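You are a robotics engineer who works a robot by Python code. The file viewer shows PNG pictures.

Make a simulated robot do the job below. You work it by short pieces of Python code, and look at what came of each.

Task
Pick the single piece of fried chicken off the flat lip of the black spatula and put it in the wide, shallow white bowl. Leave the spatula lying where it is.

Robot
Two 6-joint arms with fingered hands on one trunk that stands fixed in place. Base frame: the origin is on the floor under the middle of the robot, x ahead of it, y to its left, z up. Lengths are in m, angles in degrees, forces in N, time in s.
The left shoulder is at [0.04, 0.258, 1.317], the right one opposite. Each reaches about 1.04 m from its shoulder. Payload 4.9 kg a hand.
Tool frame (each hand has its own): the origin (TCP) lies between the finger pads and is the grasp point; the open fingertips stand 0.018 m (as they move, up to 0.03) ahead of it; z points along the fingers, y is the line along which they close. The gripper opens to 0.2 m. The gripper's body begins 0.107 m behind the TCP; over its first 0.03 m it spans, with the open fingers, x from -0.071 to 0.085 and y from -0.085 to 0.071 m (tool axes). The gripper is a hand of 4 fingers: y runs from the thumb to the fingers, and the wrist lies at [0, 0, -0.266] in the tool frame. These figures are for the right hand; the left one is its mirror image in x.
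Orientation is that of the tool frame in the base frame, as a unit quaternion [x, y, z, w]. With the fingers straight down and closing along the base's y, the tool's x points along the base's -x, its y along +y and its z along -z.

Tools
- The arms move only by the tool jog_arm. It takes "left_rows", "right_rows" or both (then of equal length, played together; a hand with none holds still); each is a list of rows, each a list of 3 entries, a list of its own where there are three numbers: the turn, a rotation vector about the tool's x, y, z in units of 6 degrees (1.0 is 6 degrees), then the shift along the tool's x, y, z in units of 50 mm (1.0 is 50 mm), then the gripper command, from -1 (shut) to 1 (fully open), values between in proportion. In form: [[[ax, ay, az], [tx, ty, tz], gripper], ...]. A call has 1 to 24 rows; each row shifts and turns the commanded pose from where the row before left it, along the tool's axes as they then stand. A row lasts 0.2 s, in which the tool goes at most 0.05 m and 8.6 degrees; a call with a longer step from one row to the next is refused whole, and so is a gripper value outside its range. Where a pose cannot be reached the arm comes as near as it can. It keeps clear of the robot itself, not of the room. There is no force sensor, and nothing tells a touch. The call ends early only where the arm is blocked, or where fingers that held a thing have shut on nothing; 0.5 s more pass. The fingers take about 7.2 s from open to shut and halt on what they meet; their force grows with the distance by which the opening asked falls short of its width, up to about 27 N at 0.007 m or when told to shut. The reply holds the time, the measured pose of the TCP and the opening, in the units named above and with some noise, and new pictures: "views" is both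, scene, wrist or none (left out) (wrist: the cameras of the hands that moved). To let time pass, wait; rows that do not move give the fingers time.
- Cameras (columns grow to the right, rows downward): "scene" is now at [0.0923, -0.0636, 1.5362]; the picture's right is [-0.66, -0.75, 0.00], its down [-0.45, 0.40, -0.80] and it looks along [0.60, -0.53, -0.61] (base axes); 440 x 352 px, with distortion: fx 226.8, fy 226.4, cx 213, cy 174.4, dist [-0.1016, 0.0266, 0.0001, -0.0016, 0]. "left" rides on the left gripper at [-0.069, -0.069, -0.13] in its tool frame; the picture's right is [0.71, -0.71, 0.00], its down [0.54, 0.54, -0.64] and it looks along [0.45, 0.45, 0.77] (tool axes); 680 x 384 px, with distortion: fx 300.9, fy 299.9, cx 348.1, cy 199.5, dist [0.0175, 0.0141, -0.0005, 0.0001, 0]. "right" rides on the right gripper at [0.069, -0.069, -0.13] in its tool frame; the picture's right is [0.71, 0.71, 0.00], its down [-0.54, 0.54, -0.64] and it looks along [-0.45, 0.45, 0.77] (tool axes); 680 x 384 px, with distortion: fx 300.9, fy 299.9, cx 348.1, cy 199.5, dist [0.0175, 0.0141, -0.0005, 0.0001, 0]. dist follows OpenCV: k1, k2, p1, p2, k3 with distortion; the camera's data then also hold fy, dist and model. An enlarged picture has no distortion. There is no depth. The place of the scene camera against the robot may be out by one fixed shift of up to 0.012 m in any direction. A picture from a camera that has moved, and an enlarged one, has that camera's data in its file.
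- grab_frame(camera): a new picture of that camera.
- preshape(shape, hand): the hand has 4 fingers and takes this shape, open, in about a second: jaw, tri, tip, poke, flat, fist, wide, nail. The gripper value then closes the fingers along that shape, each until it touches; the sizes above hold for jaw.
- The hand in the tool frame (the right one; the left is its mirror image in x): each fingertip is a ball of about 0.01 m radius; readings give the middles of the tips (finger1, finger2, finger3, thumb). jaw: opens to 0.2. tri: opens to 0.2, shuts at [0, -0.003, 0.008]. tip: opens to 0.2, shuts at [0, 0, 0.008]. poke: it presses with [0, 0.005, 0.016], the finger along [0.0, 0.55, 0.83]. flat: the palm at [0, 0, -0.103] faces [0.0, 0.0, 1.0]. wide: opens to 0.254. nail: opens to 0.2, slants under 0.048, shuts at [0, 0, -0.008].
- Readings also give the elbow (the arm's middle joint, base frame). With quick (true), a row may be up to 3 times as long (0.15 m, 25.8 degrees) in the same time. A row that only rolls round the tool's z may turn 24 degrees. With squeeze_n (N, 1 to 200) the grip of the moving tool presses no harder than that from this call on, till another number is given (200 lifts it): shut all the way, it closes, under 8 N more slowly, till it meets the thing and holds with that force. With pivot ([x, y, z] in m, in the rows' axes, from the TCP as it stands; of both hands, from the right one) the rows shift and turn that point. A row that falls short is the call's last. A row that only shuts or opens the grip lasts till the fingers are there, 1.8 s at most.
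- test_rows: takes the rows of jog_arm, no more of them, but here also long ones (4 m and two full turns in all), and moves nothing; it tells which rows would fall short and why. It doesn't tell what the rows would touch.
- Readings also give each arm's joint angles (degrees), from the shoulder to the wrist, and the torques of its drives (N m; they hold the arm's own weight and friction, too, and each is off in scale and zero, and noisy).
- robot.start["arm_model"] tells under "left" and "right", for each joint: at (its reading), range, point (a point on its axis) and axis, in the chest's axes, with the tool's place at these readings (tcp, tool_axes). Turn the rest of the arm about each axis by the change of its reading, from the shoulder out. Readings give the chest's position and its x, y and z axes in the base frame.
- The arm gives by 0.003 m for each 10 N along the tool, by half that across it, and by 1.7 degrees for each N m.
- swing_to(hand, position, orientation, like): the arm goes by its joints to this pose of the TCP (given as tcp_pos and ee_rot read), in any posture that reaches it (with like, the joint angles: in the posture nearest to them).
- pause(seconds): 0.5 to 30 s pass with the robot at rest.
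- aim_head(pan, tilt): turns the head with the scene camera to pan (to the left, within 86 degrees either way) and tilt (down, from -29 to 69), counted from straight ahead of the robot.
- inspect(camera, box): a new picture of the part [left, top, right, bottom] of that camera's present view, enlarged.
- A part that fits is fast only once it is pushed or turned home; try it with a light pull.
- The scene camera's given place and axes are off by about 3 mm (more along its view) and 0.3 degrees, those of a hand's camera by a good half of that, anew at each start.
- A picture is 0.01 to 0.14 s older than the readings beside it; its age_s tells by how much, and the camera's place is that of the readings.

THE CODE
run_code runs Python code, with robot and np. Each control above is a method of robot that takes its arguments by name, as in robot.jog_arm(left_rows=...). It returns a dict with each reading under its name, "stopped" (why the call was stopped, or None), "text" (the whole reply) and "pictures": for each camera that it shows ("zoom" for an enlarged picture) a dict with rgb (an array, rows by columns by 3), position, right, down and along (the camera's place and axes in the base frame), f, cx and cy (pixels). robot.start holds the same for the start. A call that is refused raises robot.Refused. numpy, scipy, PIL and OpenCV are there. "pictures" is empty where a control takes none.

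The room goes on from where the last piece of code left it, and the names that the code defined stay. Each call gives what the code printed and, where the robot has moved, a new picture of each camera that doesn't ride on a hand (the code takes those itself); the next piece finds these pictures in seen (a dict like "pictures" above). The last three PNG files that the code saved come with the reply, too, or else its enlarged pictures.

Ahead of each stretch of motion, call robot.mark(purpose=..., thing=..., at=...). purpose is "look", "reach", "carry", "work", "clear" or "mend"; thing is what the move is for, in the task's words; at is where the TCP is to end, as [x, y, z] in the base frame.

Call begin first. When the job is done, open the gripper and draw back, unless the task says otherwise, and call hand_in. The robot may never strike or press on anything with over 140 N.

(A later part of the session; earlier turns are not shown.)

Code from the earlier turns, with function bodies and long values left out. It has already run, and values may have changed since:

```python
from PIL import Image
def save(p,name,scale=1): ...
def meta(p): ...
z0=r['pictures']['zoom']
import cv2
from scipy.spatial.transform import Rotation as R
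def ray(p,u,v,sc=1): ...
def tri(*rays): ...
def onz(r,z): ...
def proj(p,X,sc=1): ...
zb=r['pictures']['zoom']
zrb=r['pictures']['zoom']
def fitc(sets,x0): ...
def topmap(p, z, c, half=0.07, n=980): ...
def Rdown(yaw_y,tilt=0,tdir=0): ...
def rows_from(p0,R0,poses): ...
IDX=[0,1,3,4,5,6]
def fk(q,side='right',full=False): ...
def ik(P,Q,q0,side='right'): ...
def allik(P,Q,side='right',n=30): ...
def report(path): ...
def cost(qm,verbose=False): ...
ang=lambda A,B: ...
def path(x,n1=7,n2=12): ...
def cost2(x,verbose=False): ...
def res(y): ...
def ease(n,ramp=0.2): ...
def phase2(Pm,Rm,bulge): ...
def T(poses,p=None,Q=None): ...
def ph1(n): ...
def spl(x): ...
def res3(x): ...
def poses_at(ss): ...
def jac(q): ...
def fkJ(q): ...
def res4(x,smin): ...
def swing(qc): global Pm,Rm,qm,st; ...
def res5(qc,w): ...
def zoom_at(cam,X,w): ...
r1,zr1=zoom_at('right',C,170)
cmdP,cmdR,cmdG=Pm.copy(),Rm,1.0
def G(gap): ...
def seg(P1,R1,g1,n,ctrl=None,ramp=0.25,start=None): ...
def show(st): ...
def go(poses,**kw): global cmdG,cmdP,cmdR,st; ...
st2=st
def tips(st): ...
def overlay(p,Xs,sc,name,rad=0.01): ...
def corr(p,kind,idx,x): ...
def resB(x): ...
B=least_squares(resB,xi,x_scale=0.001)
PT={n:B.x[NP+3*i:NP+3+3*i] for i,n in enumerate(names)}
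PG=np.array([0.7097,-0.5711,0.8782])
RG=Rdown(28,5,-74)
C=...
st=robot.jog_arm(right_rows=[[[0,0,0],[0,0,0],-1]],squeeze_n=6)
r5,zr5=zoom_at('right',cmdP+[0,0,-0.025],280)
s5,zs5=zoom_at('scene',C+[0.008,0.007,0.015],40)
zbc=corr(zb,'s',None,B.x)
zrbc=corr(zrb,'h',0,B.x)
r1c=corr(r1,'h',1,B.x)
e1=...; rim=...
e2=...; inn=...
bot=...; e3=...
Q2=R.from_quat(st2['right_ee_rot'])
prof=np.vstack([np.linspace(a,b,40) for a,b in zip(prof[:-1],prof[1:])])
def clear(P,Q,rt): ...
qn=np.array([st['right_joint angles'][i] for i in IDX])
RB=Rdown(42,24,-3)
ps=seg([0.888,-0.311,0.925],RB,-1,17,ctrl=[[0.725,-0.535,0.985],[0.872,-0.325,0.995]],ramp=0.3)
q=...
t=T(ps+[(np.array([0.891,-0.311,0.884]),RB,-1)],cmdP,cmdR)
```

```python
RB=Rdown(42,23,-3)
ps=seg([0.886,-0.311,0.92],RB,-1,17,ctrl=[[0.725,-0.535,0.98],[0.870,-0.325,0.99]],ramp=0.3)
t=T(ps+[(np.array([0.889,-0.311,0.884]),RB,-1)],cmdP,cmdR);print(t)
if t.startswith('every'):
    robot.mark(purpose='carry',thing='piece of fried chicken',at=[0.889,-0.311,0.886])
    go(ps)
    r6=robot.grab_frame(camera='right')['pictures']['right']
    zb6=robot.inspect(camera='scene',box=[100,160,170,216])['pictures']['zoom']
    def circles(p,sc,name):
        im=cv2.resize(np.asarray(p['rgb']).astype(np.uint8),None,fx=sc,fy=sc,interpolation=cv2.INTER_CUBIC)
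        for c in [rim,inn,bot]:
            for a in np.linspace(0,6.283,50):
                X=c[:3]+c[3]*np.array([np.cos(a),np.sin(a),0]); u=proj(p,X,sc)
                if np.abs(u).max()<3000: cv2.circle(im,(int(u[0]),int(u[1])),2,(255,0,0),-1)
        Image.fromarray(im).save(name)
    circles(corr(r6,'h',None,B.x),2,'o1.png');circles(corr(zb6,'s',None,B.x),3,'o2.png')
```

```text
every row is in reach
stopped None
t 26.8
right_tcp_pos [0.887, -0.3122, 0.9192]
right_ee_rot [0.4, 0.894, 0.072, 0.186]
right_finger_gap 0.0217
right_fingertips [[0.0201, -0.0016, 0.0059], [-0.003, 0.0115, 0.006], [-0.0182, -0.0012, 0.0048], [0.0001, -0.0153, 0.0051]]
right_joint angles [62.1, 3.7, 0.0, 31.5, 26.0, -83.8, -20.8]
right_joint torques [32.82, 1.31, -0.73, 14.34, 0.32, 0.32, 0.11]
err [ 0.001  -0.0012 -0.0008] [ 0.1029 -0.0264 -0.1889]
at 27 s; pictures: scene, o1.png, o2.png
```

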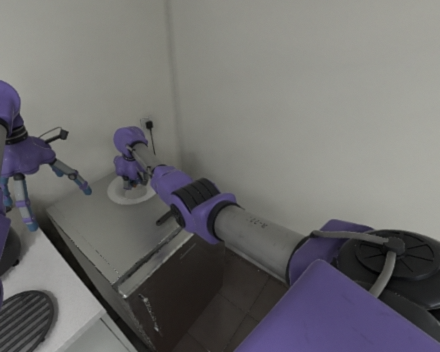

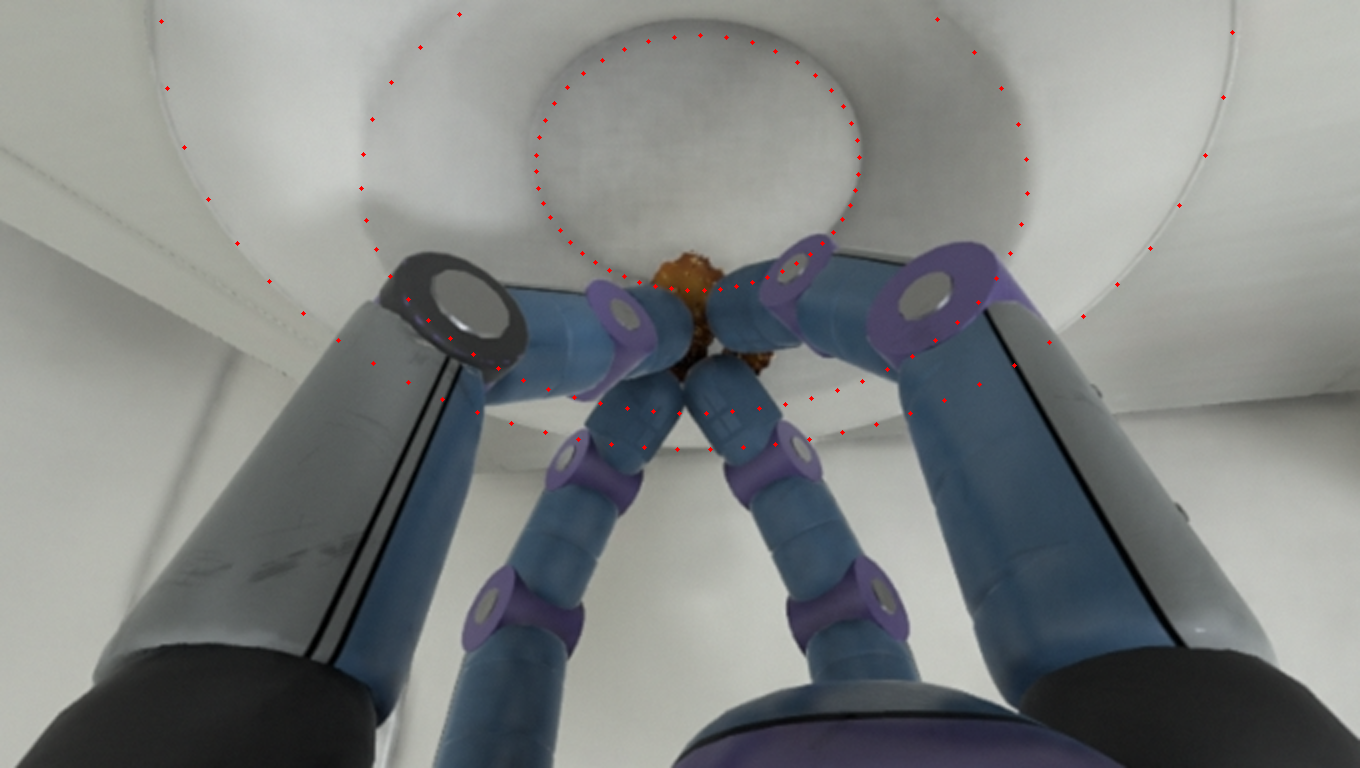

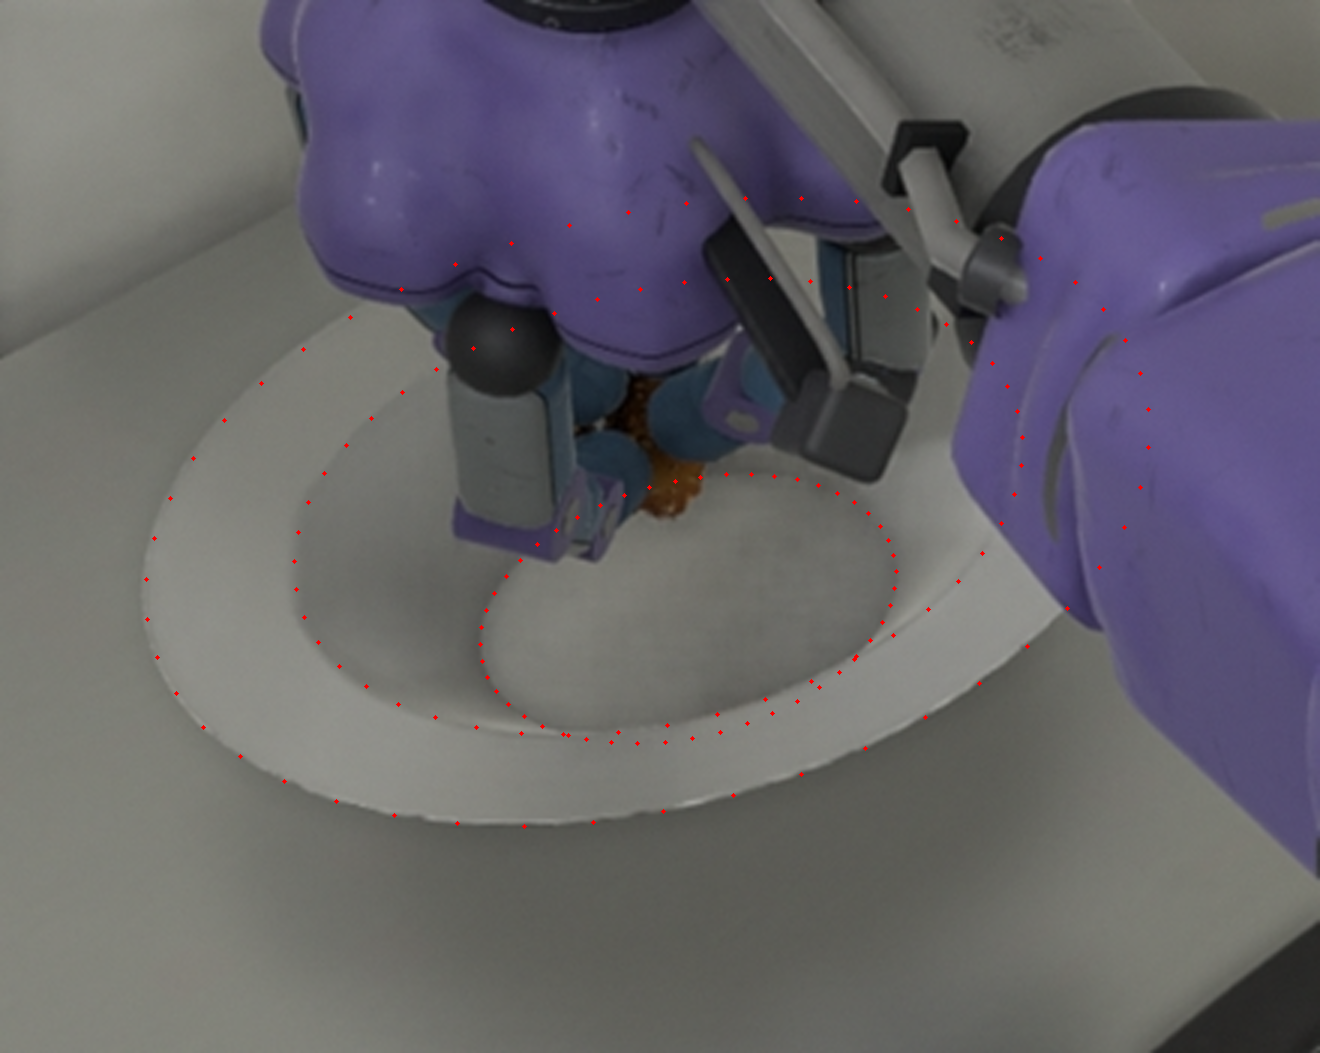

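```python
r6c=corr(r6,'h',None,B.x); zb6c=corr(zb6,'s',None,B.x)
bot,e3=fitc([(zbc,3,[(480,635),(730,472),(897,570),(560,515),(850,500),(520,710),(870,640)]),(zrbc,2,[(451,300),(882,280),(660,427),(520,397),(820,370),(470,245),(860,225)]),(r6c,2,[(695,18),(862,145),(530,145),(580,55),(810,52),(835,225),(560,225)])],bot)
low,e=tri(ray(r6c,690,252,2),ray(zb6c,667,517,3)); print(bot,e3,low,e)
hang=float(np.clip(st['right_tcp_pos'][2]-low[2]+0.003,0.025,0.042)); print('hang',hang)
PB=np.array([0.884,-0.3105,bot[2]+hang+0.002])
robot.mark(purpose='carry',thing='piece of fried chicken',at=PB.tolist())
go(seg(PB,RB,-1,5,ramp=0.4),views='wrist')
r7=st['pictures']['right']; save(r7,'r1.png',2)
zb7=robot.inspect(camera='scene',box=[100,160,170,216])['pictures']['zoom']; save(zb7,'zs1.png',3)
```

```text
[ 0.8806 -0.3105  0.8572  0.0494] 0.005108718764131506 [ 0.8882 -0.3128  0.8776] [0.0018, 0.0018]
hang 0.042
stopped None
t 28.4
right_tcp_pos [0.8848, -0.3109, 0.9014]
right_ee_rot [0.4, 0.894, 0.072, 0.186]
right_finger_gap 0.0217
right_fingertips [[0.0201, -0.0016, 0.0059], [-0.003, 0.0115, 0.006], [-0.0182, -0.0012, 0.0048], [0.0001, -0.0153, 0.0051]]
right_joint angles [61.6, 3.6, 0.0, 30.0, 24.9, -81.1, -21.8]
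right_joint torques [32.67, 0.07, -0.77, 14.33, 0.27, 0.46, 0.15]
err [ 0.0008 -0.0004  0.0002] [ 0.1029 -0.0264 -0.1889]
at 29 s; pictures: scene, r1.png, zs1.png
```

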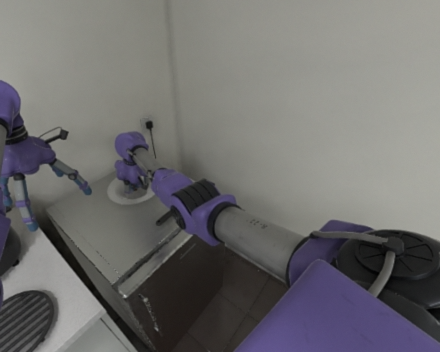

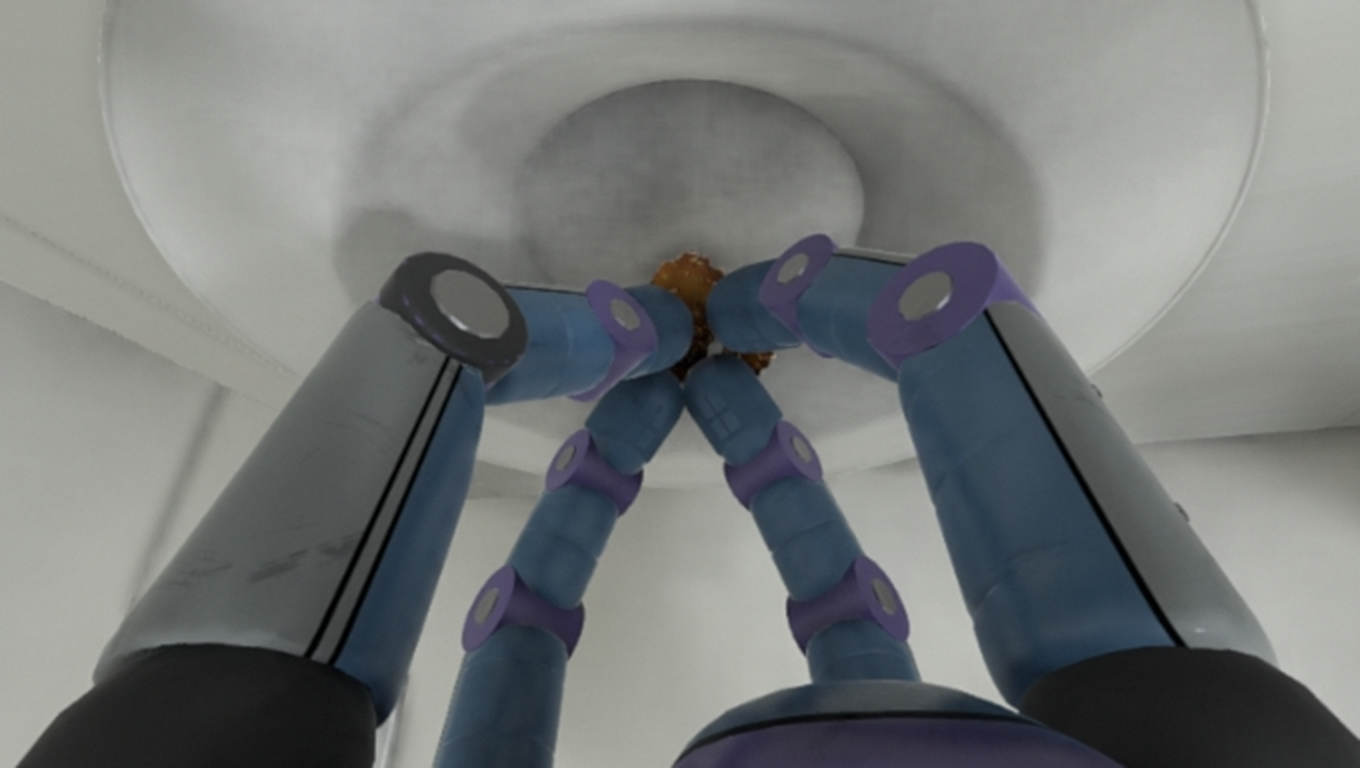

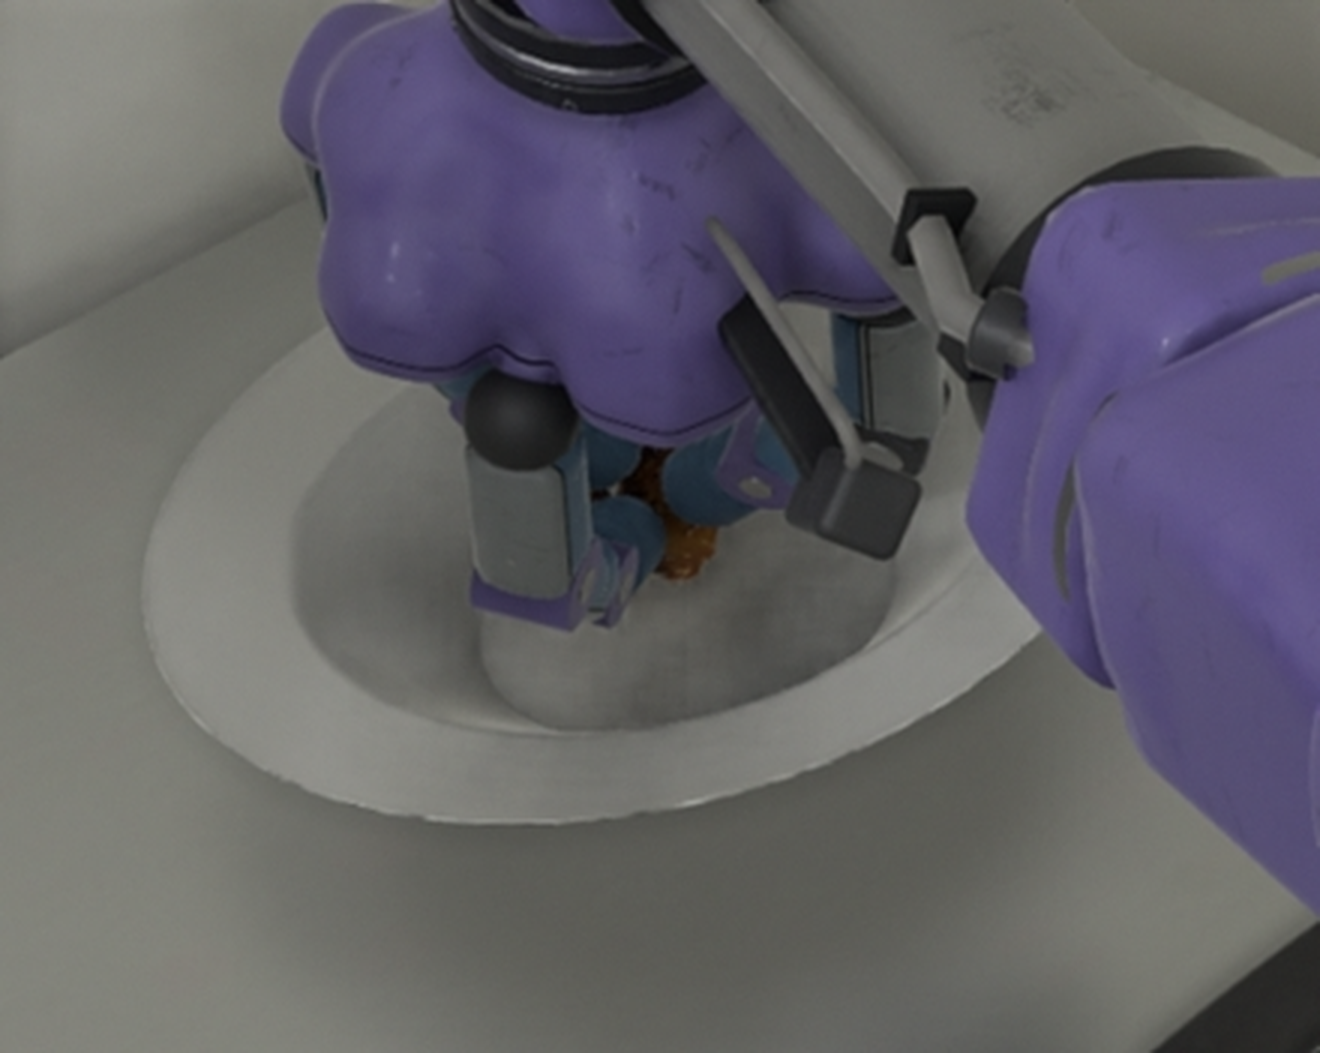

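```python
Cq=np.array(st['right_tcp_pos'])+[0.003,0,-0.018]
_,za=zoom_at('right',Cq,170); overlay(corr(za,'h',None,B.x),tips(st),2,'o1.png')
_,zq=zoom_at('scene',Cq+[0.008,0.008,0],24); overlay(corr(zq,'s',None,B.x),tips(st),3,'o2.png')
```

```text
o1.png [889.657  365.1351]
o1.png [775.1251 669.4853]
o1.png [502.7371 699.3423]
o1.png [528.6181 429.7477]
o2.png [600.5443 635.1459]
o2.png [555.6541 420.8827]
o2.png [726.3702 329.0756]
o2.png [798.43   506.8434]
at 32 s; pictures: o1.png, o2.png
```

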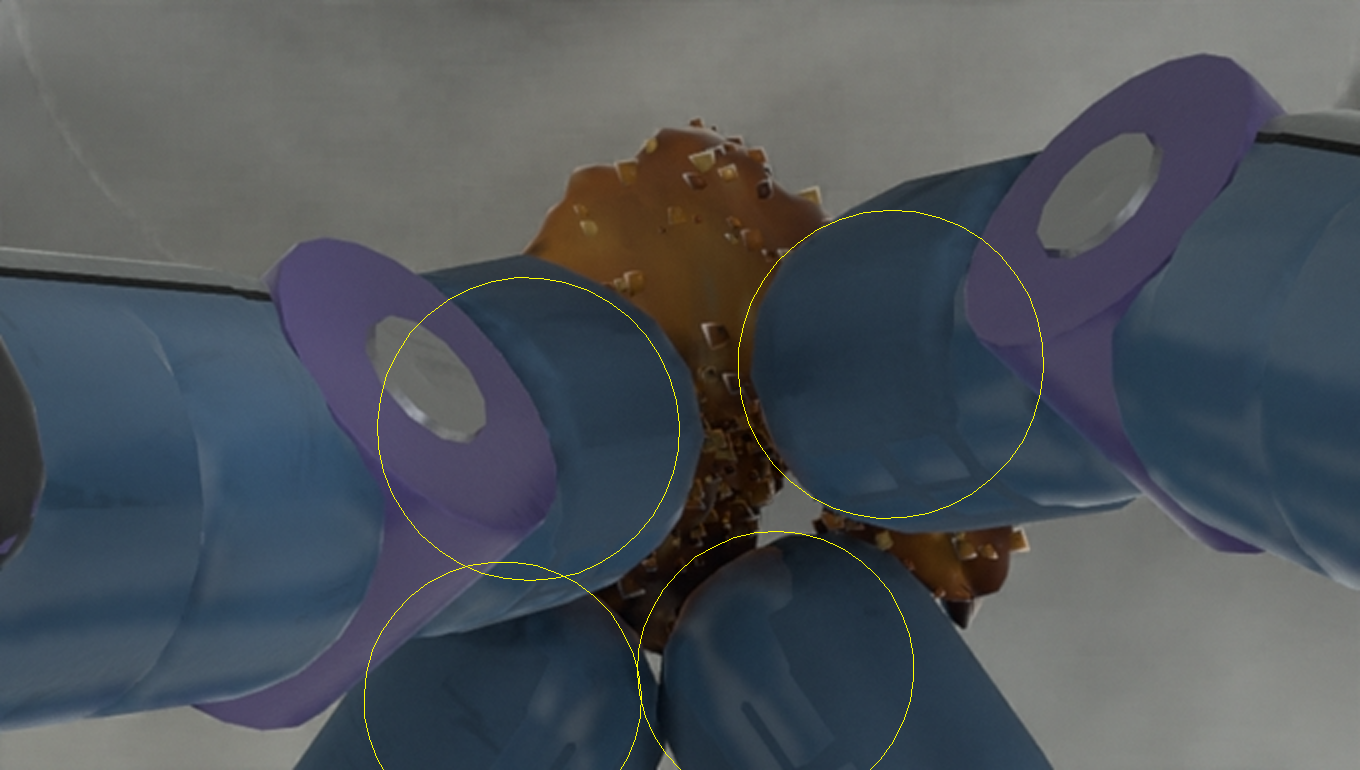

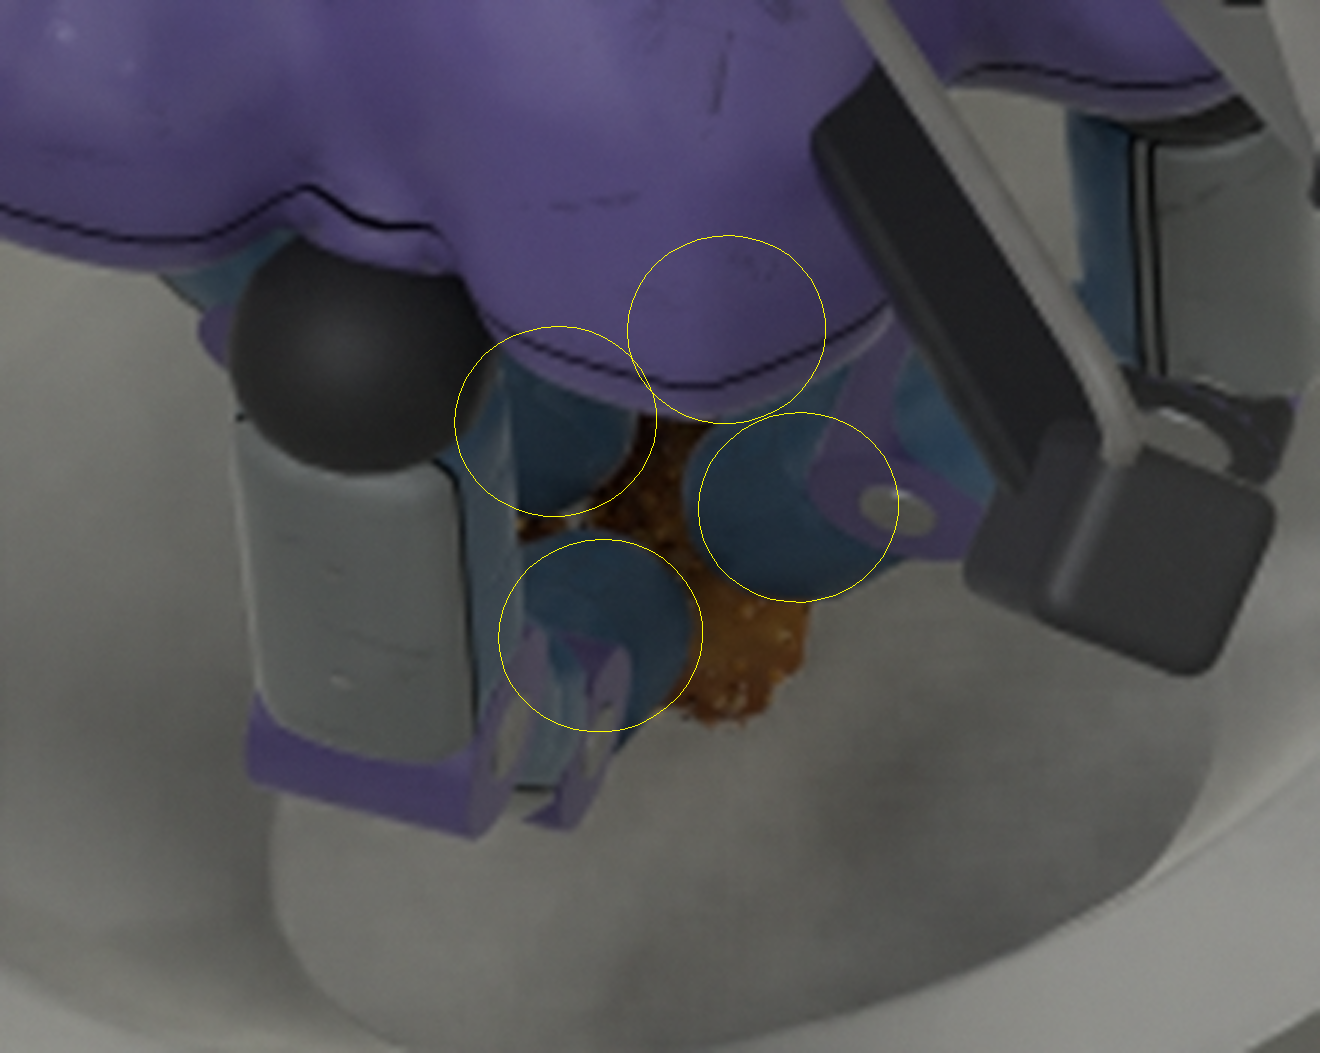

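```python
zac=corr(za,'h',None,B.x);zqc=corr(zq,'s',None,B.x)
Ls=[]
for a,b in [((702,160),(735,700)),((588,227),(783,634)),((632,281),(748,609)),((697,123),(730,724))]:
    X,e=tri(ray(zac,a[0]-12,a[1],2),ray(zqc,b[0]+17,b[1]+3,3));print(X,e);Ls.append(X[2])
gap=min(Ls)-0.003-bot[2];print('gap',gap)
dz=float(np.clip(gap-0.002,0,0.008))
if dz>0.003:
    robot.mark(purpose='carry',thing='piece of fried chicken',at=(cmdP-[0,0,dz]).tolist())
    go(seg(cmdP-[0,0,dz],RB,-1,2,ramp=0.4))
print(clear(cmdP,RB,0.036))
robot.mark(purpose='clear',thing='piece of fried chicken',at=cmdP.tolist())
go([(cmdP,cmdR,G(0.052))],views='wrist')
save(st['pictures']['right'],'r1.png',2)
zb8=robot.inspect(camera='scene',box=[100,160,170,216])['pictures']['zoom']; save(zb8,'zs1.png',3)
```

```text
[ 0.8734 -0.3103  0.8728] [0.0003, 0.0003]
[ 0.8794 -0.3188  0.8733] [0.0002, 0.0002]
[ 0.8782 -0.3155  0.8793] [0.0003, 0.0003]
[ 0.879  -0.3109  0.8649] [0.0005, 0.0005]
gap 0.004721284287956928
{'f1dip': 0.0054, 'thdip': 0.0057, 'f1pip': 0.015, 'thpip': 0.015, 'thtip': 0.0171}
stopped None
t 32.8
right_tcp_pos [0.8848, -0.3109, 0.9015]
right_ee_rot [0.4, 0.894, 0.072, 0.186]
right_finger_gap 0.0512
right_fingertips [[0.0346, -0.0005, 0.0084], [-0.0001, 0.0359, 0.0086], [-0.0355, 0.0005, 0.0088], [0.0002, -0.0365, 0.008]]
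right_joint angles [61.6, 3.6, 0.0, 30.0, 24.9, -81.2, -21.7]
right_joint torques [33.19, 0.72, -0.56, 14.16, 0.22, 0.42, 0.11]
err [ 0.0008 -0.0004  0.0003] [ 0.1029 -0.0264 -0.1889]
at 33 s; pictures: scene, r1.png, zs1.png
```

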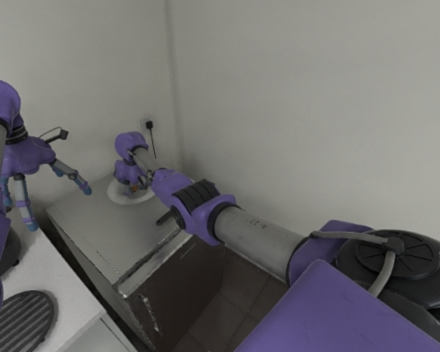

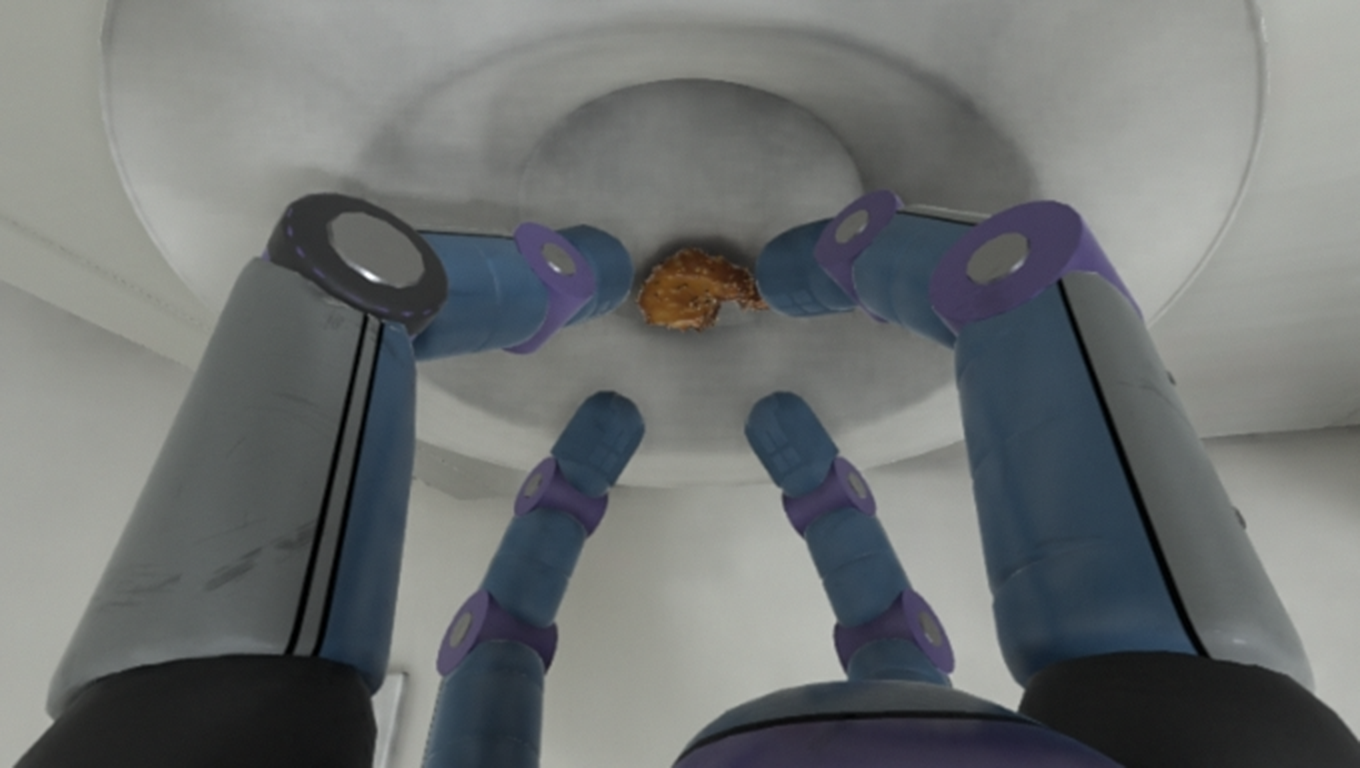

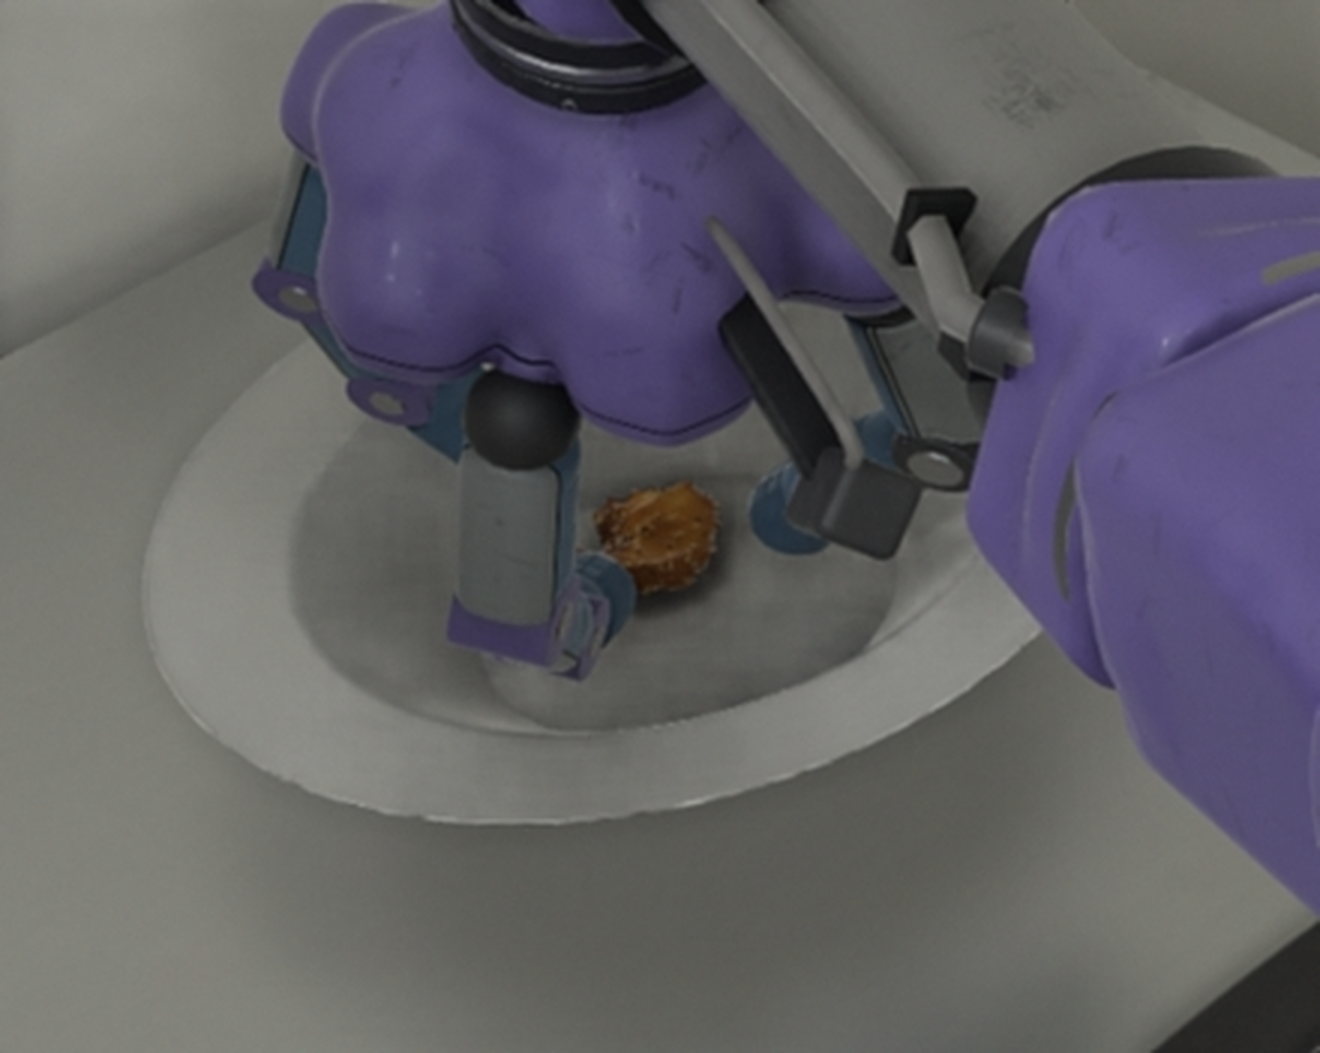

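```python
PE=[0.825,-0.33,1.06]
ps=seg(PE,RB,G(0.11),11,ctrl=[[0.882,-0.311,0.98]],ramp=0.3)
ps=[(P,Q,G(0.052+0.0055*max(0,i-1))) for i,(P,Q,g) in enumerate(ps)]
t=T(ps,cmdP,cmdR);print(t)
if t.startswith('every'):
    robot.mark(purpose='clear',thing='white bowl',at=PE)
    go(ps,views='wrist'); save(st['pictures']['right'],'r1.png',2)
    z9=robot.inspect(camera='scene',box=[90,140,240,260])['pictures']['zoom']
    Image.fromarray(np.hstack([z0['rgb'],z9['rgb']]).astype(np.uint8)).resize((1584,632),Image.LANCZOS).save('cmp.png')
```

```text
every row is in reach
stopped None
t 35.3
right_tcp_pos [0.8255, -0.3297, 1.0613]
right_ee_rot [0.401, 0.894, 0.072, 0.187]
right_finger_gap 0.1
right_fingertips [[0.0599, -0.0001, 0.0076], [0.0003, 0.0603, 0.0085], [-0.0602, 0.0003, 0.0086], [-0.0001, -0.0596, 0.007]]
right_joint angles [55.2, 6.6, 0.0, 65.0, 45.3, -120.0, -4.1]
right_joint torques [31.14, 1.11, -0.82, 13.3, 0.31, 0.18, 0.16]
err [0.0005 0.0003 0.0013] [ 0.0785 -0.1207 -0.2996]
at 35 s; pictures: scene, r1.png, cmp.png
```

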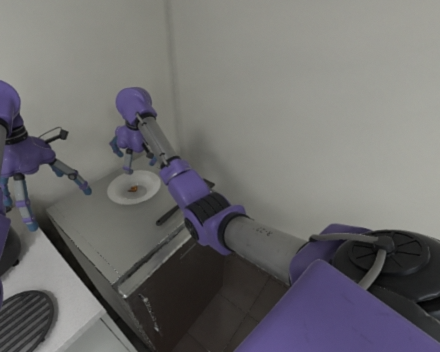

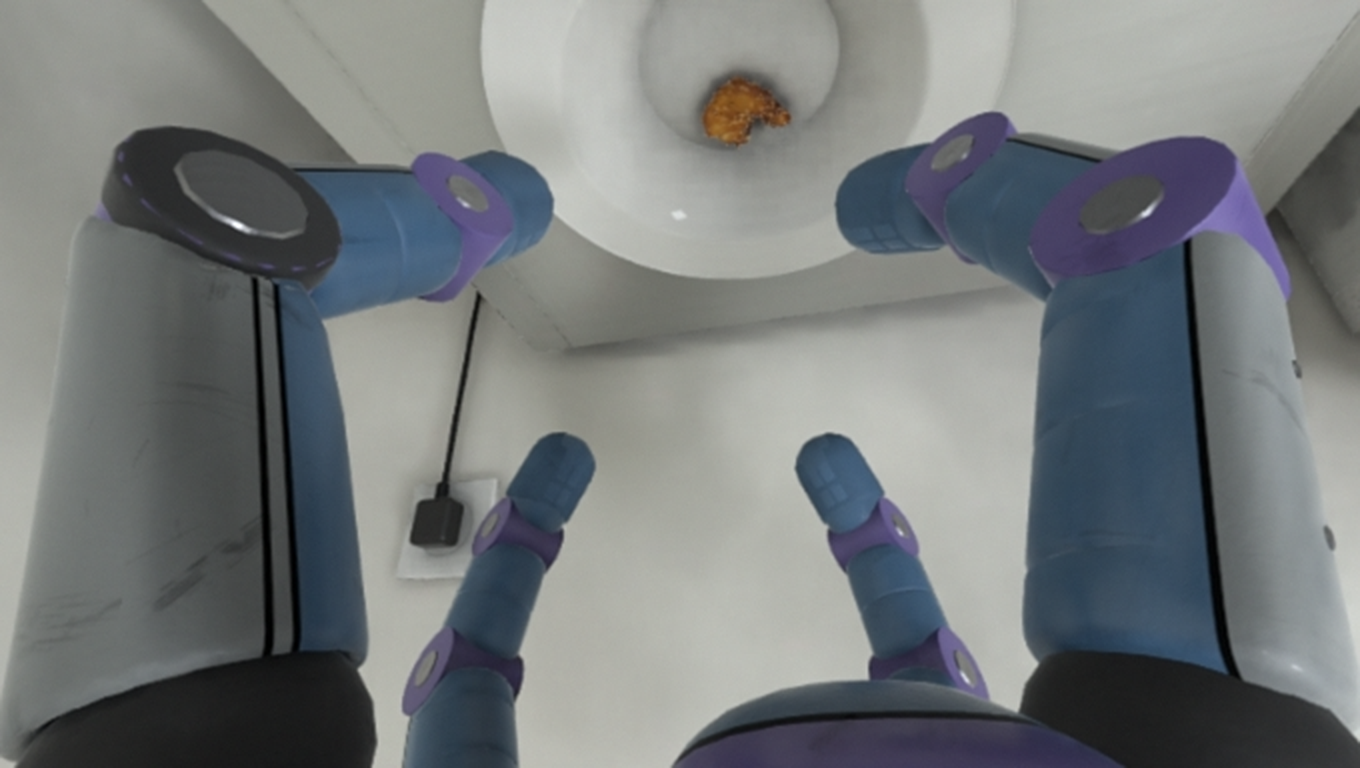

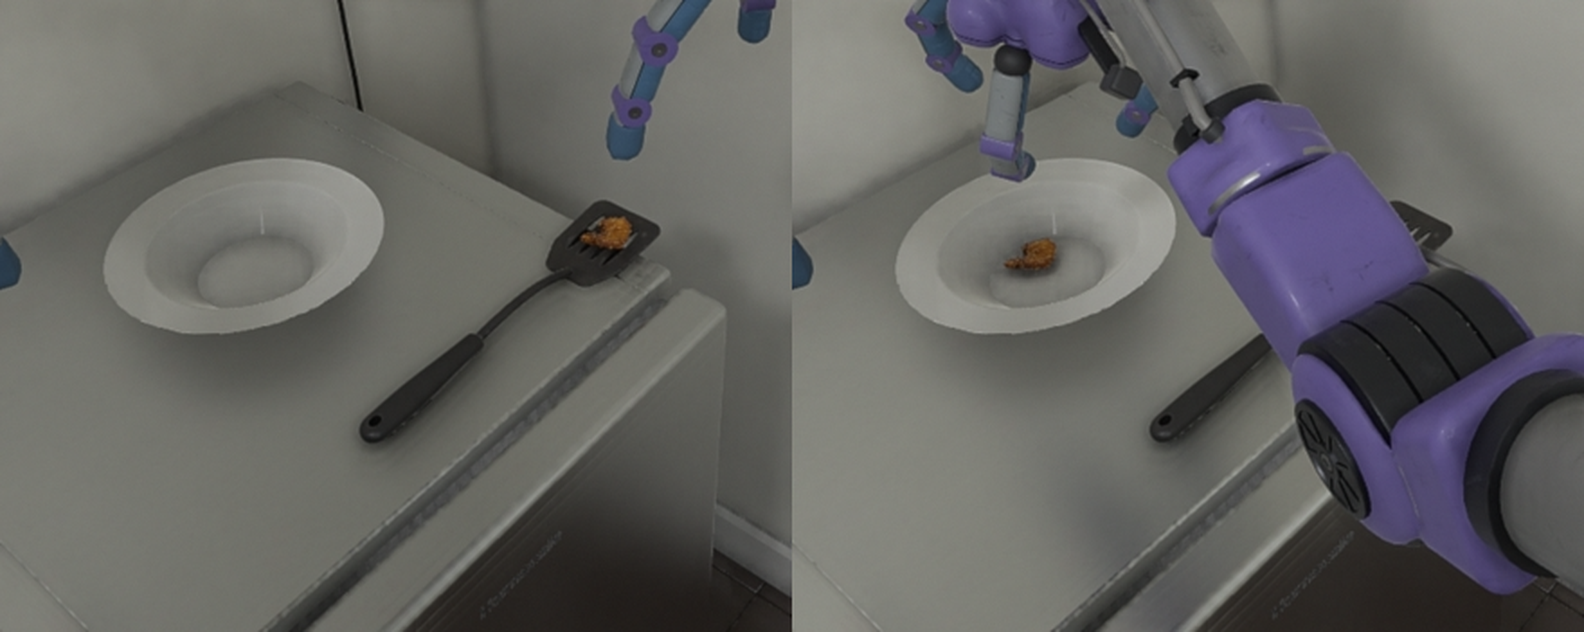

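Request:
hand_in()

```text
Handed in.
```

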